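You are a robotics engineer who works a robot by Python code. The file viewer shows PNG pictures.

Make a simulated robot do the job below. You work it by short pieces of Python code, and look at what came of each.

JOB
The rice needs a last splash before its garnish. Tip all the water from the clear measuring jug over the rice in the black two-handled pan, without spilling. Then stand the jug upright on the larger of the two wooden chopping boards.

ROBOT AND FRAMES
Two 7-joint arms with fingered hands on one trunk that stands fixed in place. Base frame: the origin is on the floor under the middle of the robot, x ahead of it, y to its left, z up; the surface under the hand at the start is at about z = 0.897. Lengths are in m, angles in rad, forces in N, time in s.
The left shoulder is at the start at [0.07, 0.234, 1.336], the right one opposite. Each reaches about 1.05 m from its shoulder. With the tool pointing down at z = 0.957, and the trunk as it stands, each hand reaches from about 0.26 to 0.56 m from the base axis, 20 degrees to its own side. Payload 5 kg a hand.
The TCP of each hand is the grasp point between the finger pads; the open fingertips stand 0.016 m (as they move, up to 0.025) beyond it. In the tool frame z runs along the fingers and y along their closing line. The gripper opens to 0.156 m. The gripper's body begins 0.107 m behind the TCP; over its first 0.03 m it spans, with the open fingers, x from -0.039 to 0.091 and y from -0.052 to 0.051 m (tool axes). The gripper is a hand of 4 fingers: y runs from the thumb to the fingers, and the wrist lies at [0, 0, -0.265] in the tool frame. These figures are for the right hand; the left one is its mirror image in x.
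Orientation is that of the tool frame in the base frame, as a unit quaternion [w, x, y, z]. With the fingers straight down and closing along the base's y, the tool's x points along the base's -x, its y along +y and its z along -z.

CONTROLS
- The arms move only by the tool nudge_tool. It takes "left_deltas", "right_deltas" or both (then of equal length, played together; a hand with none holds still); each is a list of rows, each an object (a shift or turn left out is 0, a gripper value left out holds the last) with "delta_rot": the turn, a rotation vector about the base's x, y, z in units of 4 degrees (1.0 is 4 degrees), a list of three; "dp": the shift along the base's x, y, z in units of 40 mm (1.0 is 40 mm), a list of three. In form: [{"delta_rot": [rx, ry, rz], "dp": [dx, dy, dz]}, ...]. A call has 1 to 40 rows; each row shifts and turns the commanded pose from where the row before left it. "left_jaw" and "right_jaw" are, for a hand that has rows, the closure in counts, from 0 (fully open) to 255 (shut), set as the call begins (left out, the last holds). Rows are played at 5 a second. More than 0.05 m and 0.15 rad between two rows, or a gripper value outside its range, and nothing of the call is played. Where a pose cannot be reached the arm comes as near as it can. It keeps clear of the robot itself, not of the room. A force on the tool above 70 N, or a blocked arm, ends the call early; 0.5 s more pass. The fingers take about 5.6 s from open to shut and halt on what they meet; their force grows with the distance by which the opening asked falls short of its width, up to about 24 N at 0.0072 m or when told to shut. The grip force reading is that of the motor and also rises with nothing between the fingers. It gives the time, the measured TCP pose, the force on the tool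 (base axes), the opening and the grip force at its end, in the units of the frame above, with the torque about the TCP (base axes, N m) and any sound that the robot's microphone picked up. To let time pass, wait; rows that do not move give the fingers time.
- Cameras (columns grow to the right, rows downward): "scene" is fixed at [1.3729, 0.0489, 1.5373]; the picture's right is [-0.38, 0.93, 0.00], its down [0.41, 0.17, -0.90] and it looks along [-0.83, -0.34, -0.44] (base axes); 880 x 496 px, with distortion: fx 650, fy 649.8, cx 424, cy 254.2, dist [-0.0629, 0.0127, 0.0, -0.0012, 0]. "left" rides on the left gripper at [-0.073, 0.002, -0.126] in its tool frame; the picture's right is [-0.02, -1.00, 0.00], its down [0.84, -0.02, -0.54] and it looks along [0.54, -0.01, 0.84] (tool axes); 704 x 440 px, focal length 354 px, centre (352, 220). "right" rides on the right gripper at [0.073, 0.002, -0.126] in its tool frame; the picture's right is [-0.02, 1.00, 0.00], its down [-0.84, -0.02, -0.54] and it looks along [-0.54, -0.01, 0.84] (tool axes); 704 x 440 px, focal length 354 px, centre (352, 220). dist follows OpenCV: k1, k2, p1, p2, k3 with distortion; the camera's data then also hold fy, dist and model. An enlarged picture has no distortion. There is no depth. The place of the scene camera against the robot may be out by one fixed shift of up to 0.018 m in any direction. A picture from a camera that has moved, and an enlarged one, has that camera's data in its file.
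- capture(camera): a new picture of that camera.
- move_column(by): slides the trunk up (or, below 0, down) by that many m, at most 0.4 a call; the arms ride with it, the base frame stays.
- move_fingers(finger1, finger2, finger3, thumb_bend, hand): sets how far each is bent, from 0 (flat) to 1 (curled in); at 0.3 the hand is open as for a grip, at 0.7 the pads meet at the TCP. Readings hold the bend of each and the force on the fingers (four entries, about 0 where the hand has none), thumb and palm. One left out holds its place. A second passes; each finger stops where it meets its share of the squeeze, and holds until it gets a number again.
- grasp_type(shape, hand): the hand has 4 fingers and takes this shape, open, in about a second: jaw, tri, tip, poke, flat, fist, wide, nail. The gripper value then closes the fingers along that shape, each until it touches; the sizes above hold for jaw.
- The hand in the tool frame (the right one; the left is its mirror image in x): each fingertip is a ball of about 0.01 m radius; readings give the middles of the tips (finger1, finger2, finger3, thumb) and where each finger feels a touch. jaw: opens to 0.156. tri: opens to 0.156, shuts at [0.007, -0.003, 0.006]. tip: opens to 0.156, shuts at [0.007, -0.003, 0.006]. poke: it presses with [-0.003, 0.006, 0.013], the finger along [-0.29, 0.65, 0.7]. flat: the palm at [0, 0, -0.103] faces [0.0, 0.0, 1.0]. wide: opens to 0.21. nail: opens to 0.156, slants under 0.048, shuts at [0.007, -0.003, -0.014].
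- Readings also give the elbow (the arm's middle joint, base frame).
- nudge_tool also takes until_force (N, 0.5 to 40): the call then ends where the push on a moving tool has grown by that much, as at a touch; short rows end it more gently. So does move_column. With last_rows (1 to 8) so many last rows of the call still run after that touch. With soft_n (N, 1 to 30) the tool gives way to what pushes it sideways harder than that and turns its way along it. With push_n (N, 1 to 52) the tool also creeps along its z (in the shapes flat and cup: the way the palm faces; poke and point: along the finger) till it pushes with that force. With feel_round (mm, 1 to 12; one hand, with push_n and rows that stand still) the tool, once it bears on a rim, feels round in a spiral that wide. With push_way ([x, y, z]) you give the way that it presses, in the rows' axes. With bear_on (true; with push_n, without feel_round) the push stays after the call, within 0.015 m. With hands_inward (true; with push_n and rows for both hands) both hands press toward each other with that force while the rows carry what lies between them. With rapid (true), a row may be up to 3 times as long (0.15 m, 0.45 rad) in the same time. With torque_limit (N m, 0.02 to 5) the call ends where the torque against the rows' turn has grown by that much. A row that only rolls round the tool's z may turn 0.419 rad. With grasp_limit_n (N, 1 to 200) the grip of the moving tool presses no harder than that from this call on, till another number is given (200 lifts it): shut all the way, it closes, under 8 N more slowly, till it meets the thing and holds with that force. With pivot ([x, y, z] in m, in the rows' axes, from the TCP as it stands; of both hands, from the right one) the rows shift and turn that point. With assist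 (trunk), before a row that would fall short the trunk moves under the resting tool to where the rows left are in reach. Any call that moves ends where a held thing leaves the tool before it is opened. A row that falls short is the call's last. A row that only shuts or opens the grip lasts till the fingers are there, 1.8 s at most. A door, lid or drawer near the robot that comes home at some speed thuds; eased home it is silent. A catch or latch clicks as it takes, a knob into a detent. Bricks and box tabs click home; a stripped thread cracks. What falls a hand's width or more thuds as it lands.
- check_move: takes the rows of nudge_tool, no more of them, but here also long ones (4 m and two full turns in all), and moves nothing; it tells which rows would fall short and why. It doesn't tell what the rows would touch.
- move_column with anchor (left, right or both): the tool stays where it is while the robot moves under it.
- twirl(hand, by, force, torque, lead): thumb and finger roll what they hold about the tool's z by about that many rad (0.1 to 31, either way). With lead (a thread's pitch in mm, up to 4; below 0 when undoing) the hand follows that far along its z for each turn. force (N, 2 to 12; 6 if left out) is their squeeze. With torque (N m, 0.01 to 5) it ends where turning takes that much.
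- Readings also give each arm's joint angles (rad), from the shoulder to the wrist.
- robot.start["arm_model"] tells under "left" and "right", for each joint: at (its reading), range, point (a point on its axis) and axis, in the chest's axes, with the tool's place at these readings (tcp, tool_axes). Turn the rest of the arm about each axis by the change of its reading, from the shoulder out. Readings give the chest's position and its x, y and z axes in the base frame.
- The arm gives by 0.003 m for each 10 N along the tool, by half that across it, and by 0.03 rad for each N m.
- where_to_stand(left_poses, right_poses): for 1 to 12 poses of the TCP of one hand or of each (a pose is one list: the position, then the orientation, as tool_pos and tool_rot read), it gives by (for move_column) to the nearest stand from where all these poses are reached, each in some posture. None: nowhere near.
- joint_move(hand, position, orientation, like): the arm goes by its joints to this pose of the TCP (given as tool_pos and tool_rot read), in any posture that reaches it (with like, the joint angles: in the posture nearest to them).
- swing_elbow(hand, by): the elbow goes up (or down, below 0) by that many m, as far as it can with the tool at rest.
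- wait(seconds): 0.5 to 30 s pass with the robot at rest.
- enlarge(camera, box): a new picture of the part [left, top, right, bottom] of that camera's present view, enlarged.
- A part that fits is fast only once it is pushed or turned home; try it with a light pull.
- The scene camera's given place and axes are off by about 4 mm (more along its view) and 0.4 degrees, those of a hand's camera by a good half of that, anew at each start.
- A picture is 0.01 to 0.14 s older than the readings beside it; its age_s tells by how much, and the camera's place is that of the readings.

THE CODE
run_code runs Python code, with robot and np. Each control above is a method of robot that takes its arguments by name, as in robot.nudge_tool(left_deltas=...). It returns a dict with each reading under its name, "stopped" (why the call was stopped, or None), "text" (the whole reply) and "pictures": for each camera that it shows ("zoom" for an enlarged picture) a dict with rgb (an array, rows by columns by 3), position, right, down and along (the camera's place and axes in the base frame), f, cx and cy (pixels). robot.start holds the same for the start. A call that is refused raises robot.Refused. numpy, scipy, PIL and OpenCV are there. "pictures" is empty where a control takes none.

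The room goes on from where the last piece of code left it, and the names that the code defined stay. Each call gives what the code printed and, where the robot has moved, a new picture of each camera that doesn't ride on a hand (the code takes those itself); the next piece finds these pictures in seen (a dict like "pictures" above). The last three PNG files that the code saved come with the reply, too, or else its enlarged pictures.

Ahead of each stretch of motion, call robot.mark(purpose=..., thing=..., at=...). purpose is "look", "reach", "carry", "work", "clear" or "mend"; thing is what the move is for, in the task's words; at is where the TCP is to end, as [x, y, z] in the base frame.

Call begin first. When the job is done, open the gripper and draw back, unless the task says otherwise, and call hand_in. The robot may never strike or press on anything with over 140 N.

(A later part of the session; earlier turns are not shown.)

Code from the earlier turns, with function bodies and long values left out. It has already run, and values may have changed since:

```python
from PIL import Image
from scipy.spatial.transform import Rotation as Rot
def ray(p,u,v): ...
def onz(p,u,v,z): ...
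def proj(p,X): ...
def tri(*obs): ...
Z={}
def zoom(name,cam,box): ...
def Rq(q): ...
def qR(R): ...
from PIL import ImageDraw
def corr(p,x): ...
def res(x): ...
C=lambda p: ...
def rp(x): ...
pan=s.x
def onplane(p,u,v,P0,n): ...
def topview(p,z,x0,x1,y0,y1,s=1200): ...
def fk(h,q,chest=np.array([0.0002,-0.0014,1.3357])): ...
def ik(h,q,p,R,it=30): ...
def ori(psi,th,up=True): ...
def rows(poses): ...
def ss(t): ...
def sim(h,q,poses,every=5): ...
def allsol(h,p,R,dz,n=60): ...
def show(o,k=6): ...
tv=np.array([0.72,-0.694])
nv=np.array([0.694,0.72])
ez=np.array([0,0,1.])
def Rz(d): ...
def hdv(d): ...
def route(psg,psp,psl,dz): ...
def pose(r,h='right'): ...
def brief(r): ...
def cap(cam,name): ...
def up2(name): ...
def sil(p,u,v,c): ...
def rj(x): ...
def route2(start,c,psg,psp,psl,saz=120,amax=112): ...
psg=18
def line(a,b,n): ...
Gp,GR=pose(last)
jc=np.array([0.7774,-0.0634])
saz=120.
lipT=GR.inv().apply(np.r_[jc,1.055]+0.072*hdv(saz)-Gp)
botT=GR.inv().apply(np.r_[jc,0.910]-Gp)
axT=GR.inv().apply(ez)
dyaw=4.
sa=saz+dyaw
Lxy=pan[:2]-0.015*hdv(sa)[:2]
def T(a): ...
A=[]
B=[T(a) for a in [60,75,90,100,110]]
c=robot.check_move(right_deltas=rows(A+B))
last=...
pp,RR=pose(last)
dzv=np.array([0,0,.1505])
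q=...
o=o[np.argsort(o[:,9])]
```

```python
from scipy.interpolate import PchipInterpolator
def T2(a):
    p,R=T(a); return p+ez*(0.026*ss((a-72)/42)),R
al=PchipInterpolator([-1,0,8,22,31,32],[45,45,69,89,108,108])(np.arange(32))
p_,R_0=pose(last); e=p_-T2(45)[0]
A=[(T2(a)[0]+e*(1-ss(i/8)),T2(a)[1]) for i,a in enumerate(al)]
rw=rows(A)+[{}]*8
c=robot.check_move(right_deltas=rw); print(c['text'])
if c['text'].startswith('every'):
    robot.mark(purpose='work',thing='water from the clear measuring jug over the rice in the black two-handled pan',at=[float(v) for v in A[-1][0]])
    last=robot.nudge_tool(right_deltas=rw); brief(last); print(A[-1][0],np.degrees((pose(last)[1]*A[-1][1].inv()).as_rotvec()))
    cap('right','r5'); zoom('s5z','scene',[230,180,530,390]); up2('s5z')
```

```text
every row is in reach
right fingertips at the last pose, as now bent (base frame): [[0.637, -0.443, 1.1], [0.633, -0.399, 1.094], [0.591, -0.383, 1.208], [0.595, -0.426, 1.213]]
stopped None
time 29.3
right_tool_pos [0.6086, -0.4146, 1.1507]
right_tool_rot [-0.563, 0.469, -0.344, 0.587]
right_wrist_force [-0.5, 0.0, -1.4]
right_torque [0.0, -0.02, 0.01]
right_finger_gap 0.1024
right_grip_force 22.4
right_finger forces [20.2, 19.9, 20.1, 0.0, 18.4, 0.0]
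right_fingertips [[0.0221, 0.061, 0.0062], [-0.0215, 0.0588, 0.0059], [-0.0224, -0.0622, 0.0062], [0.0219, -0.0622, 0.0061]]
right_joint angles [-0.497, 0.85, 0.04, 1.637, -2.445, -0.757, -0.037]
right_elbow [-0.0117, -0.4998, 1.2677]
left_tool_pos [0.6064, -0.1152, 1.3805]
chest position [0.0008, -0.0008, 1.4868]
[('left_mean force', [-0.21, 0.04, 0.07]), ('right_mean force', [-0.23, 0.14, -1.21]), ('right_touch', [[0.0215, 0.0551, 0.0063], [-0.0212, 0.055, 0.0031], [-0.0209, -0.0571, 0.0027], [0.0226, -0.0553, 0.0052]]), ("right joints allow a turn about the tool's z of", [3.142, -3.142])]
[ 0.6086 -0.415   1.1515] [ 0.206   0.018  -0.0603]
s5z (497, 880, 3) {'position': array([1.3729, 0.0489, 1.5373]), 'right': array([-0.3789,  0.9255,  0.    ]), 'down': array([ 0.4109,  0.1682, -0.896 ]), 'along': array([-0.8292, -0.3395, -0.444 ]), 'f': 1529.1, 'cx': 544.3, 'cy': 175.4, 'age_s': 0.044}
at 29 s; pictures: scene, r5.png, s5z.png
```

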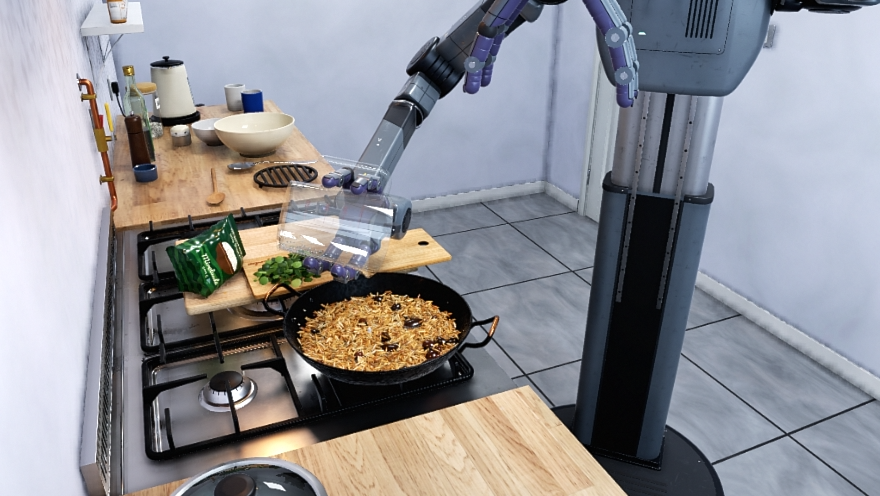

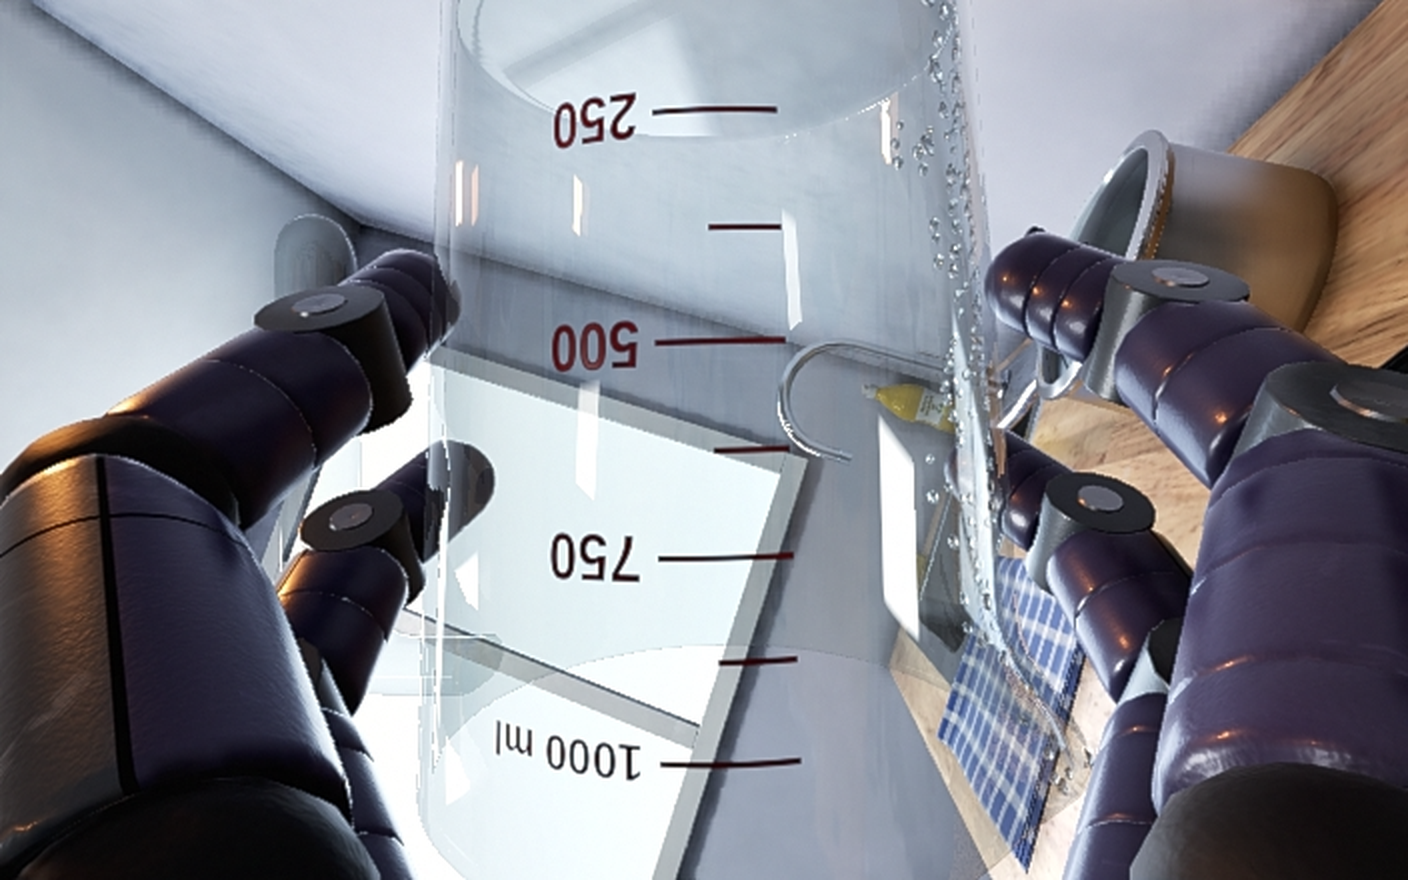

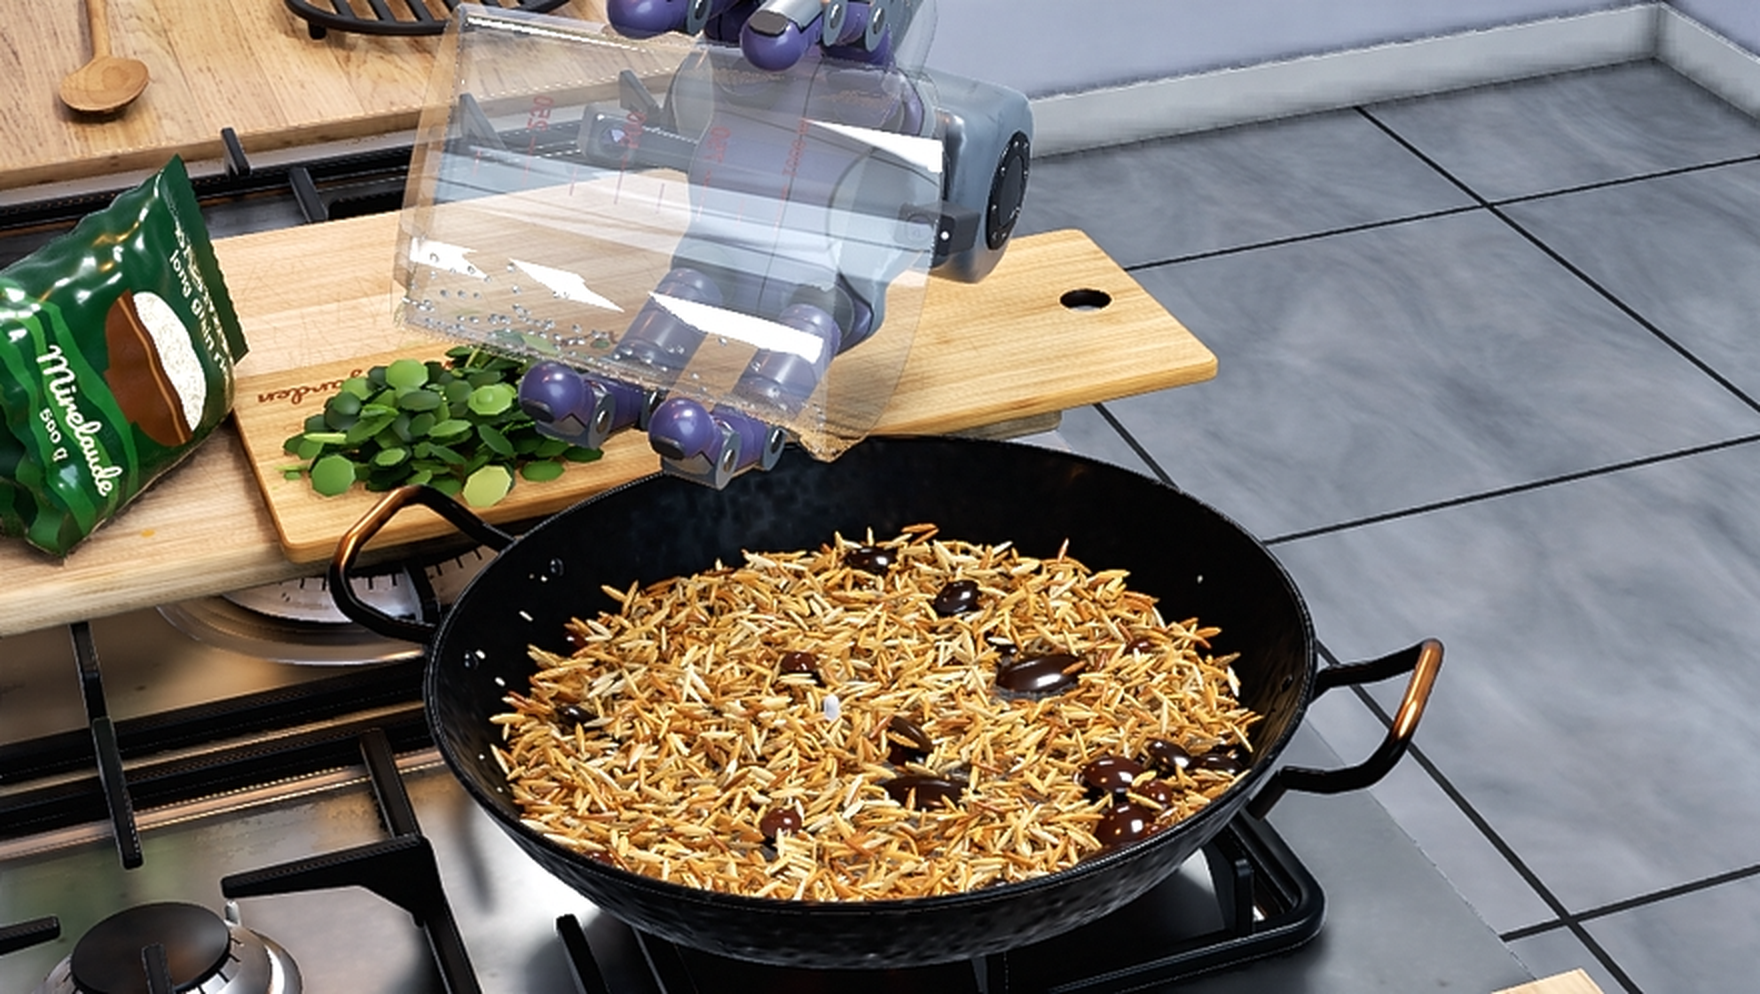

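```python
last=robot.wait(seconds=2.0); print(last['right_wrist_force'],last.get('right_mean force'),last['time'])
zoom('s6z','scene',[270,215,450,345]); up2('s6z')
def toboard(psl,tpos=0.68,N=37):
    B0=np.r_[-0.283*nv+tpos*tv,0.956]; Rl=Rz(psl-psg)*GR; Pl=B0-Rl.apply(botT); Ph=Pl+0.018*ez
    p_,_=pose(last); e=p_-T2(108)[0]; A=[]
    for t in np.linspace(0,1,N+1):
        a=108*(1-ss(t/.55)); p,R=T2(max(a,45)); R=T2(a)[1]; p=p+e*(1-ss(t/.2))
        p[2]=p_[2]+(1.125-p_[2])*ss(t/.4)
        sx=ss((t-.28)/.64); sz=ss((t-.68)/.32)
        A.append((p+(Ph-p)*np.array([sx,sx,sz])+np.r_[-.585,.811,0]*0.015*np.sin(np.pi*sx),Rz((psl-psg-dyaw)*sx)*R))
    return A,Pl,Rl
for psl in [-5,-15,-22,-30]:
    A,Pl,Rl=toboard(psl)
    c=robot.check_move(right_deltas=rows(A+[(Pl-0.005*ez,Rl),(Pl-0.06*Rl.apply(ez),Rl),(Pl-0.15*Rl.apply(ez)+0.06*ez,Rl)])); print(psl,c['text'][:250])
print(np.round([a[0] for a in A[::3]],3))
```

```text
[0.1, -0.5, -1.9] [-0.02, -0.06, -1.28] 31.3
s6z (497, 880, 3) {'position': array([1.3729, 0.0489, 1.5373]), 'right': array([-0.3789,  0.9255,  0.    ]), 'down': array([ 0.4109,  0.1682, -0.896 ]), 'along': array([-0.8292, -0.3395, -0.444 ]), 'f': 2476.9, 'cx': 684.8, 'cy': 149.8, 'age_s': 0.019}
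-5 every row is in reach
right fingertips at the last pose, as now bent (base frame): [[0.158, -0.6, 1.145], [0.18, -0.603, 1.183], [0.169, -0.725, 1.183], [0.147, -0.721, 1.145]]
-15 every row is in reach
right fingertips at the last pose, as now bent (base frame): [[0.173, -0.577, 1.145], [0.194, -0.584, 1.183], [0.162, -0.703, 1.183], [0.141, -0.695, 1.145]]
-22 every row is in reach
right fingertips at the last pose, as now bent (base frame): [[0.186, -0.564, 1.145], [0.206, -0.573, 1.183], [0.16, -0.687, 1.183], [0.14, -0.677, 1.145]]
-30 every row is in reach
right fingertips at the last pose, as now bent (base frame): [[0.202, -0.55, 1.145], [0.221, -0.562, 1.183], [0.159, -0.668, 1.183], [0.141, -0.655, 1.145]]
[[ 0.609 -0.415  1.151]
 [ 0.614 -0.423  1.148]
 [ 0.625 -0.44   1.141]
 [ 0.636 -0.455  1.134]
 [ 0.633 -0.461  1.127]
 [ 0.601 -0.476  1.125]
 [ 0.547 -0.503  1.125]
 [ 0.482 -0.537  1.125]
 [ 0.416 -0.578  1.125]
 [ 0.358 -0.619  1.12 ]
 [ 0.314 -0.652  1.098]
 [ 0.291 -0.67   1.07 ]
 [ 0.29  -0.671  1.051]]
at 31 s; pictures: scene, s6z.png
```

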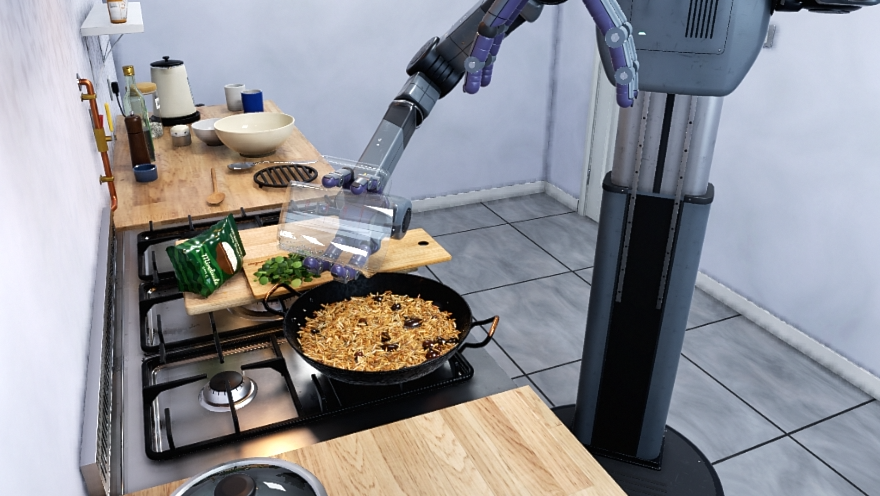

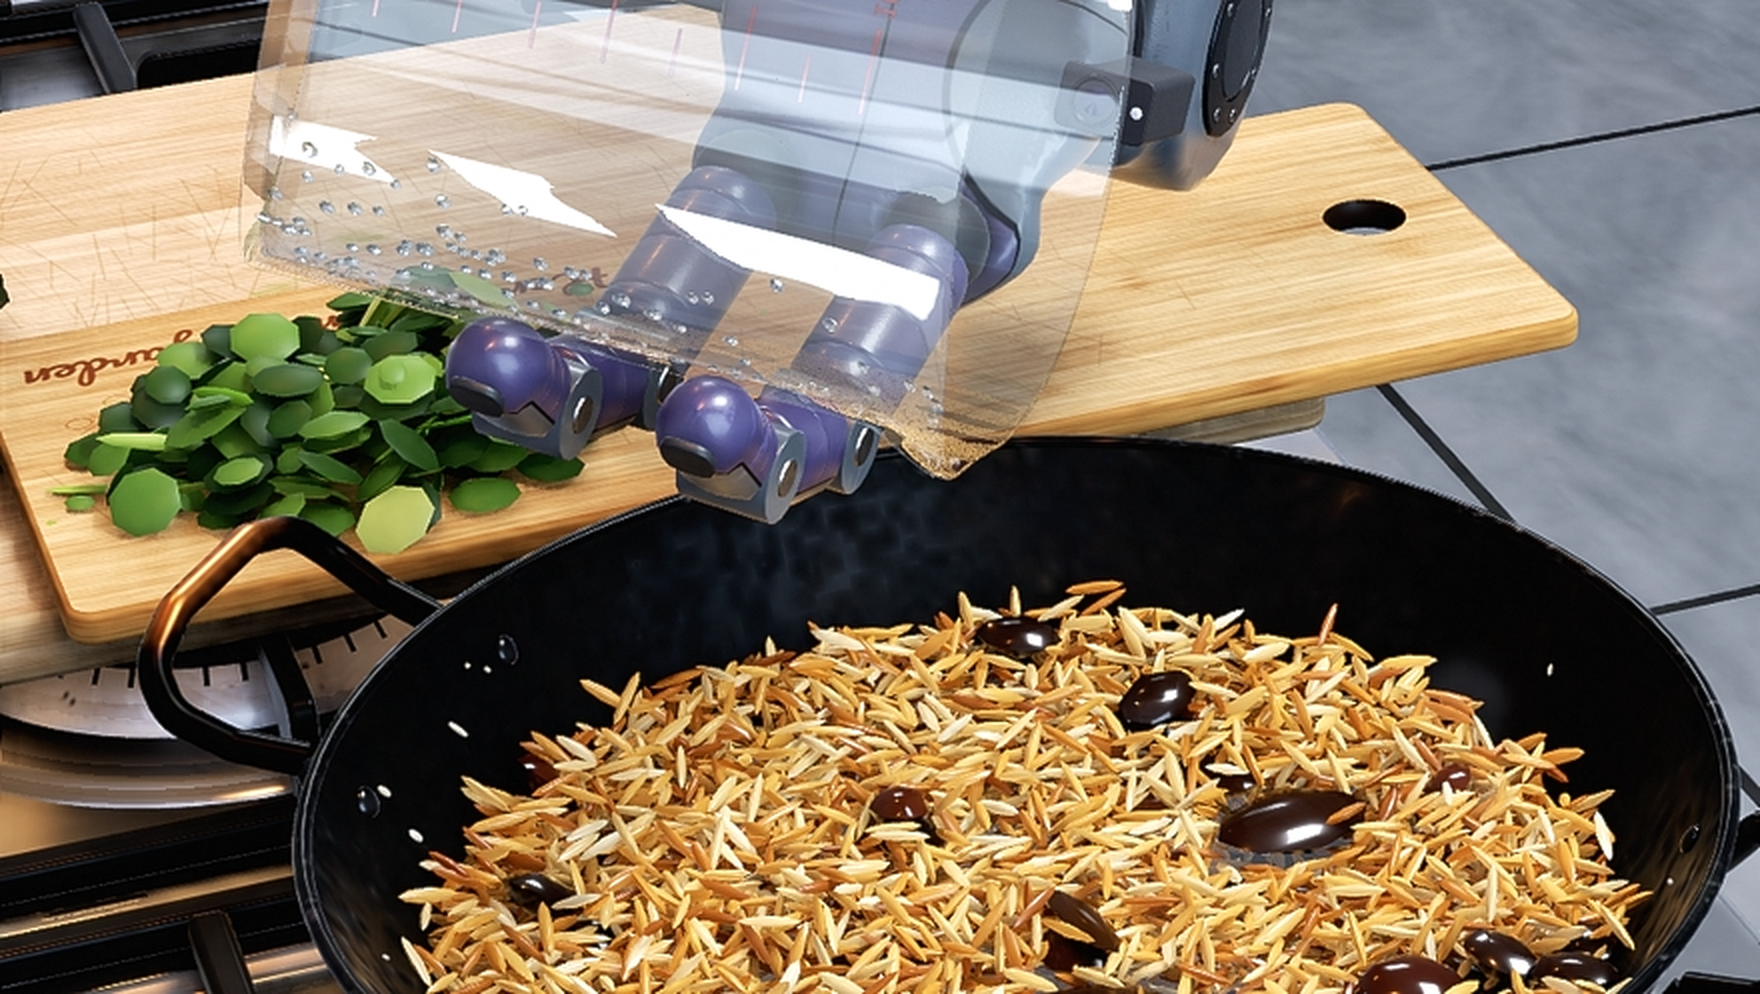

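```python
psl=-15
A,Pl,Rl=toboard(psl)
robot.mark(purpose='carry',thing='clear measuring jug to the larger wooden chopping board',at=[float(v) for v in Pl])
last=robot.nudge_tool(right_deltas=rows(A)); brief(last); print(A[-1][0],np.degrees((pose(last)[1]*A[-1][1].inv()).as_rotvec()))
cap('right','r7'); p=zoom('s7z','scene',[190,150,430,300])
pp,RR=pose(last); b=pp+RR.apply(botT); print('bottom',b,RR.apply(axT))
im=Image.fromarray(p['rgb']).resize((1760,994),Image.LANCZOS); d=ImageDraw.Draw(im)
for z,col in [(0.956,'red')]:
    d.line([tuple(x) for x in 2*proj(C(p),[np.r_[b[:2],z]+0.051*hdv(a) for a in range(0,361,10)])],fill=col)
im.save('s7z.png')
```

```text
stopped None
time 40.4
right_tool_pos [0.2887, -0.6704, 1.0497]
right_tool_rot [0.495, 0.112, 0.859, -0.065]
right_wrist_force [0.0, -0.5, -1.3]
right_torque [-0.01, 0.0, 0.02]
right_finger_gap 0.1021
right_grip_force 22.1
right_finger forces [19.7, 19.4, 20.7, 0.1, 18.6, 0.0]
right_fingertips [[0.0221, 0.061, 0.0062], [-0.0215, 0.0588, 0.0059], [-0.0224, -0.0622, 0.0062], [0.0219, -0.0622, 0.0061]]
right_joint angles [-0.209, 2.012, -1.463, 1.817, -1.367, -1.108, 1.806]
right_elbow [0.0974, -0.5684, 1.6045]
left_tool_pos [0.6063, -0.1154, 1.3805]
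chest position [0.0006, -0.001, 1.4867]
[('right_touch', [[0.0212, 0.0547, 0.0058], [-0.0213, 0.0534, 0.0031], [-0.0212, -0.0574, 0.0027], [0.0227, -0.0551, 0.0053]]), ("right joints allow a turn about the tool's z of", [1.222, -4.887])]
[ 0.2886 -0.6723  1.0497] [-0.1929  0.2133  0.0584]
s7z (497, 880, 3) {'position': array([1.3729, 0.0489, 1.5373]), 'right': array([-0.3789,  0.9255,  0.    ]), 'down': array([ 0.4109,  0.1682, -0.896 ]), 'along': array([-0.8292, -0.3395, -0.444 ]), 'f': 2137.2, 'cx': 817.8, 'cy': 345.5, 'age_s': 0.039}
bottom [ 0.293 -0.674  0.974] [0.0037 0.0034 1.    ]
at 40 s; pictures: scene, r7.png, s7z.png
```

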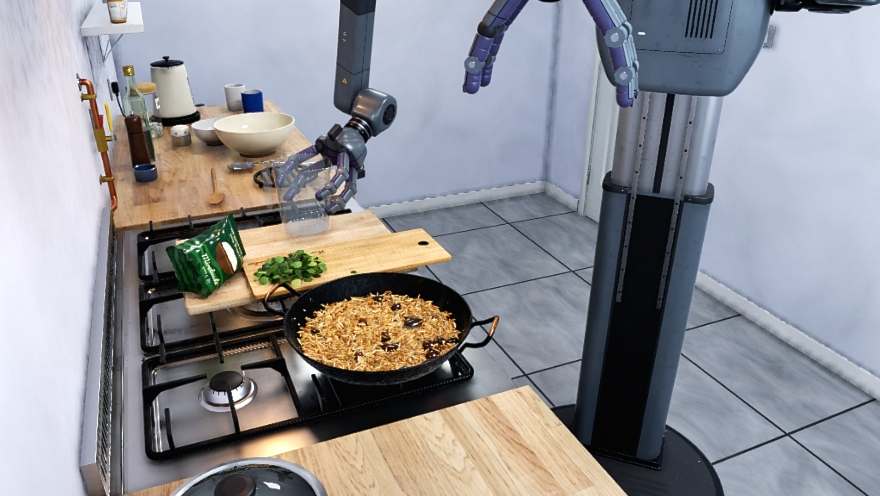

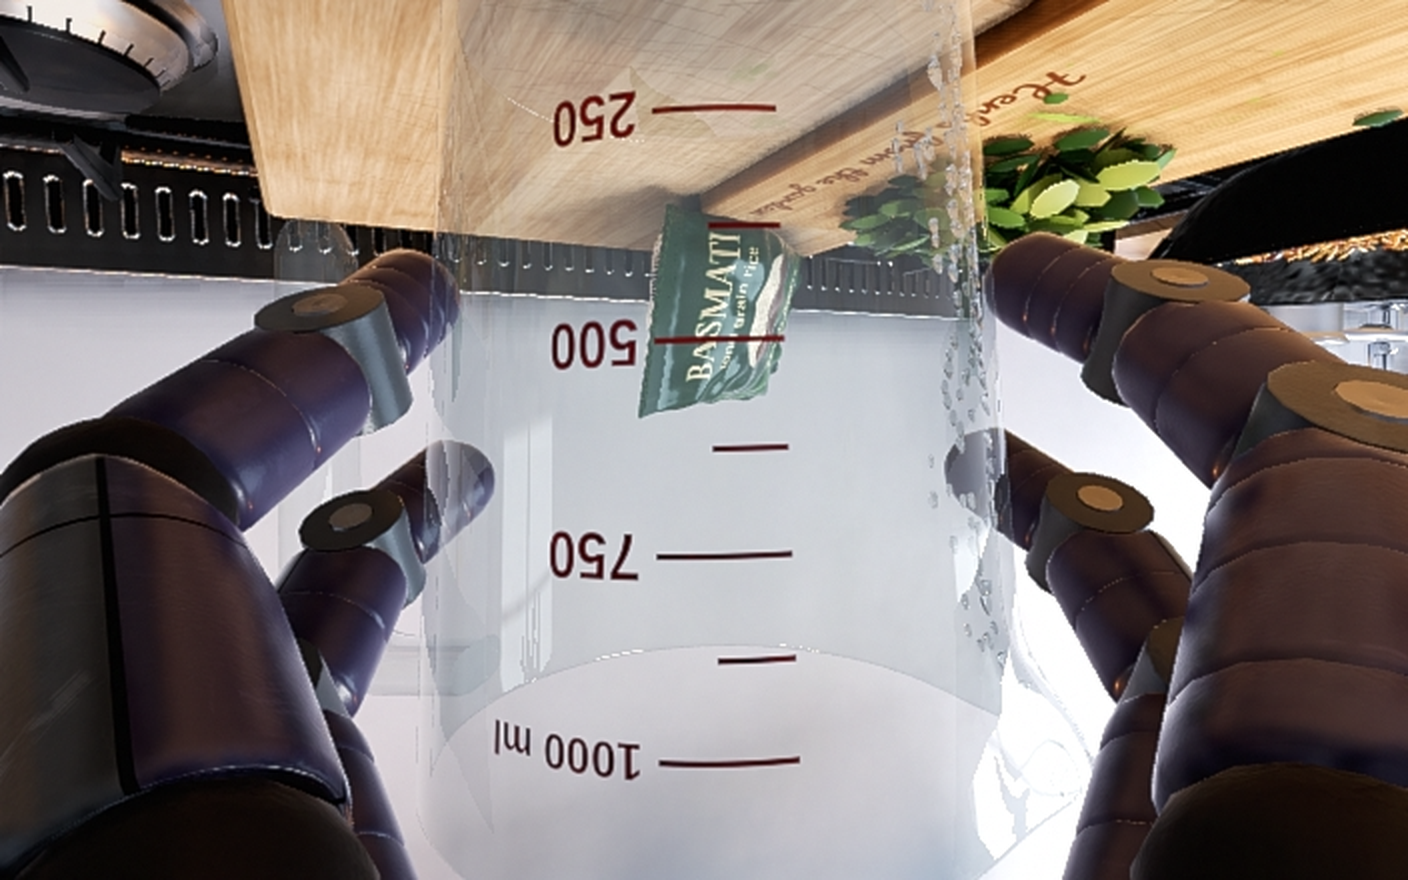

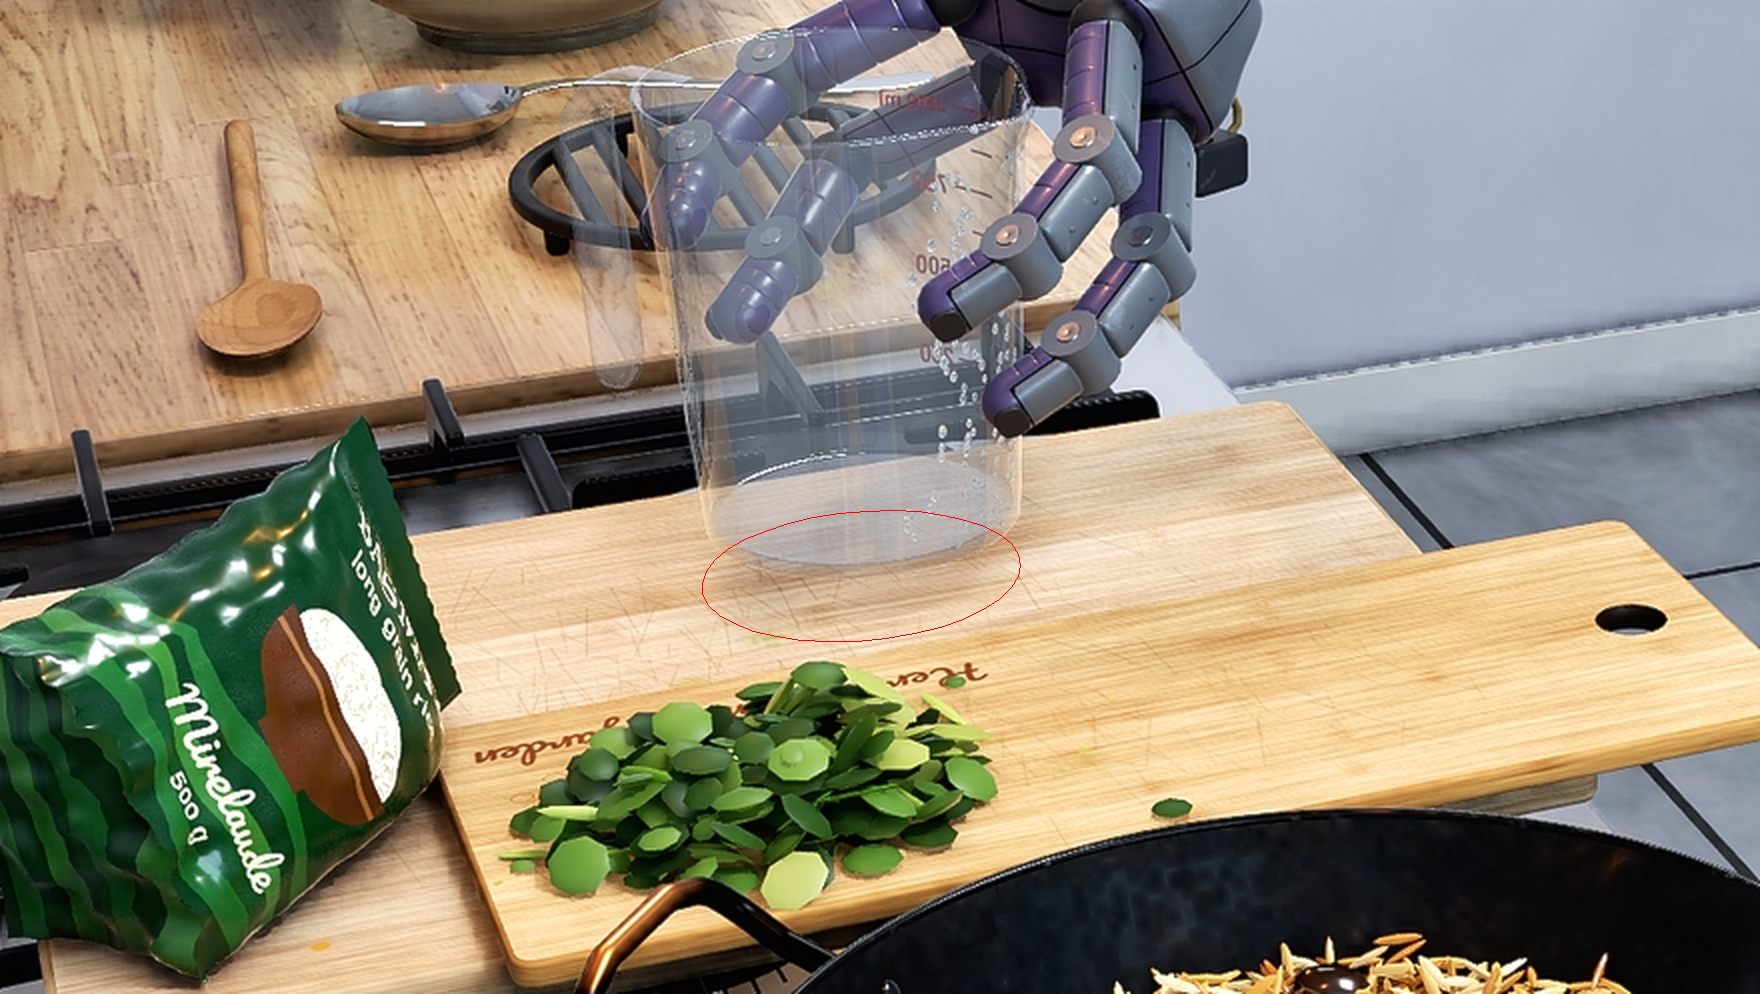

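```python
last=robot.nudge_tool(right_deltas=[dict(dp=[0,0,-0.1])]*3+[dict(dp=[0,0,-0.05])]*9,until_force=3.0); brief(last)
zoom('s8z','scene',[230,160,390,260]); up2('s8z')
```

```text
stopped stopped in row 8 (right hand): the force on the tool changed by as much as was asked; the commanded pose now lies on the row's line, as far along as the tool got
time 42.4
right_tool_pos [0.2899, -0.6704, 1.0332]
right_tool_rot [0.494, 0.112, 0.86, -0.064]
right_wrist_force [0.0, 0.7, -0.2]
right_torque [0.03, 0.03, 0.04]
right_finger_gap 0.1021
right_grip_force 22.2
right_finger forces [20.2, 19.7, 21.5, 0.1, 18.9, 0.0]
right_fingertips [[0.0221, 0.061, 0.0062], [-0.0215, 0.0588, 0.0059], [-0.0224, -0.0622, 0.0062], [0.0219, -0.0622, 0.0061]]
right_joint angles [-0.208, 1.963, -1.456, 1.784, -1.363, -1.098, 1.789]
right_elbow [0.097, -0.5693, 1.5842]
left_tool_pos [0.6064, -0.1155, 1.3804]
chest position [0.0007, -0.0012, 1.4867]
[('right_touch', [[0.0213, 0.0556, 0.0059], [-0.0207, 0.0538, 0.0028], [-0.021, -0.0572, 0.0029], [0.0216, -0.0556, 0.0046]]), ("right joints allow a turn about the tool's z of", [1.222, -4.712]), ('stopped in row 8 (right hand)', "the force on the tool changed by as much as was asked; the commanded pose now lies on the row's line, as far along as the tool got")]
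s8z (497, 880, 3) {'position': array([1.3729, 0.0489, 1.5373]), 'right': array([-0.3789,  0.9255,  0.    ]), 'down': array([ 0.4109,  0.1682, -0.896 ]), 'along': array([-0.8292, -0.3395, -0.444 ]), 'f': 3213.1, 'cx': 1006.1, 'cy': 468.7, 'age_s': 0.04}
at 42 s; pictures: scene, s8z.png
```

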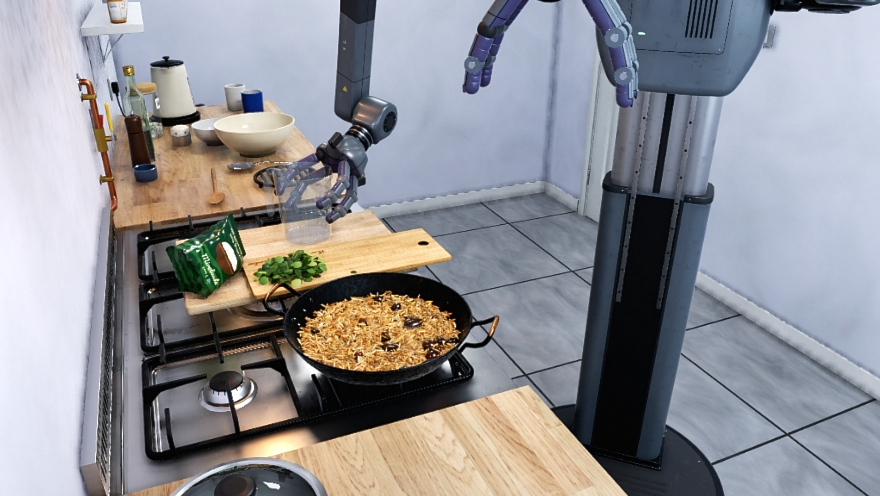

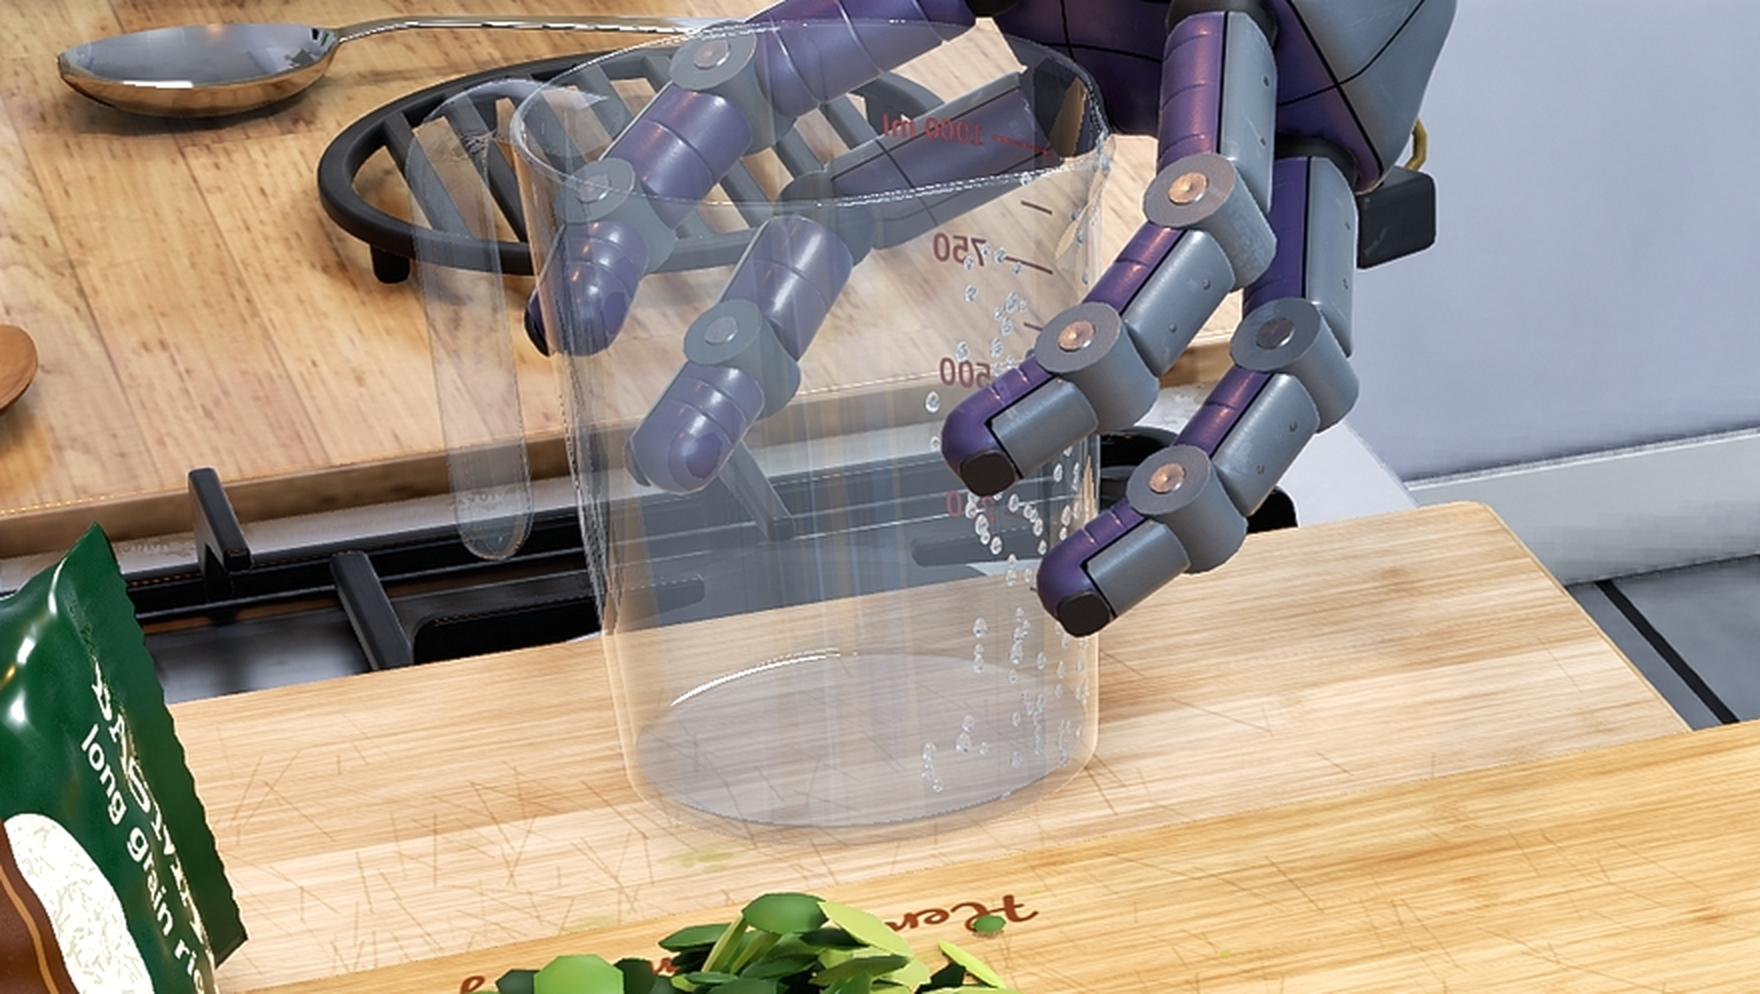

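```python
pp,RR=pose(last); zt=RR.apply(ez); end=pp-0.16*zt+0.06*ez
robot.mark(purpose='clear',thing='clear measuring jug',at=[float(v) for v in end])
last=robot.nudge_tool(right_deltas=[{}],right_jaw=47); brief(last)
if last['right_finger_gap']>0.12 and max(last['right_finger forces'])<0.6:
    pp,RR=pose(last)
    A=[(pp-0.16*zt*ss(t)+0.06*ez*ss((t-.4)/.6),RR) for t in np.linspace(0,1,15)]
    c=robot.check_move(right_deltas=rows(A)); print(c['text'])
    if c['text'].startswith('every'):
        last=robot.nudge_tool(right_deltas=rows(A)); brief(last)
cap('right','r9'); zoom('s9z','scene',[150,150,520,400]); up2('s9z'); cap('left','l9')
```

```text
stopped None
time 43.8
right_tool_pos [0.2884, -0.6715, 1.034]
right_tool_rot [0.495, 0.112, 0.859, -0.065]
right_wrist_force [0.6, 0.3, -0.5]
right_torque [0.02, 0.02, -0.01]
right_finger_gap 0.1246
right_grip_force 0.0
right_finger forces [0.0, 0.1, 0.1, 0.0, 0.1, 0.0]
right_fingertips [[0.0217, 0.0728, 0.006], [-0.0222, 0.0744, 0.0068], [-0.0226, -0.0723, 0.0062], [0.0224, -0.0727, 0.006]]
right_joint angles [-0.208, 1.96, -1.457, 1.78, -1.363, -1.103, 1.789]
right_elbow [0.0949, -0.5701, 1.5849]
left_tool_pos [0.6063, -0.1152, 1.3805]
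chest position [0.0006, -0.0008, 1.4867]
[('left_mean force', [-0.13, -0.01, 0.02]), ('right_mean force', [0.24, 0.0, 0.1]), ("right joints allow a turn about the tool's z of", [1.222, -4.712])]
every row is in reach
right fingertips at the last pose, as now bent (base frame): [[0.168, -0.564, 1.151], [0.19, -0.569, 1.189], [0.152, -0.711, 1.189], [0.13, -0.705, 1.151]]
stopped None
time 46.9
right_tool_pos [0.1556, -0.6363, 1.1727]
right_tool_rot [0.494, 0.113, 0.86, -0.066]
right_wrist_force [0.3, -1.2, -0.7]
right_torque [0.02, 0.01, -0.02]
right_finger_gap 0.1246
right_grip_force 0.1
right_finger forces [0.1, 0.0, 0.0, 0.0, 0.1, 0.1]
right_fingertips [[0.0217, 0.0728, 0.006], [-0.0219, 0.0728, 0.0068], [-0.0226, -0.0723, 0.0062], [0.0221, -0.074, 0.006]]
right_joint angles [-0.29, 2.274, -1.785, 2.053, -1.503, -1.47, 1.894]
right_elbow [0.116, -0.5216, 1.6821]
left_tool_pos [0.6063, -0.115, 1.3806]
chest position [0.0006, -0.0006, 1.4867]
[("right joints allow a turn about the tool's z of", [1.047, -4.887])]
s9z (497, 880, 3) {'position': array([1.3729, 0.0489, 1.5373]), 'right': array([-0.3789,  0.9255,  0.    ]), 'down': array([ 0.4109,  0.1682, -0.896 ]), 'along': array([-0.8292, -0.3395, -0.444 ]), 'f': 1277.0, 'cx': 617.5, 'cy': 207.1, 'age_s': 0.015}
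at 47 s; pictures: scene, r9.png, s9z.png, l9.png
```

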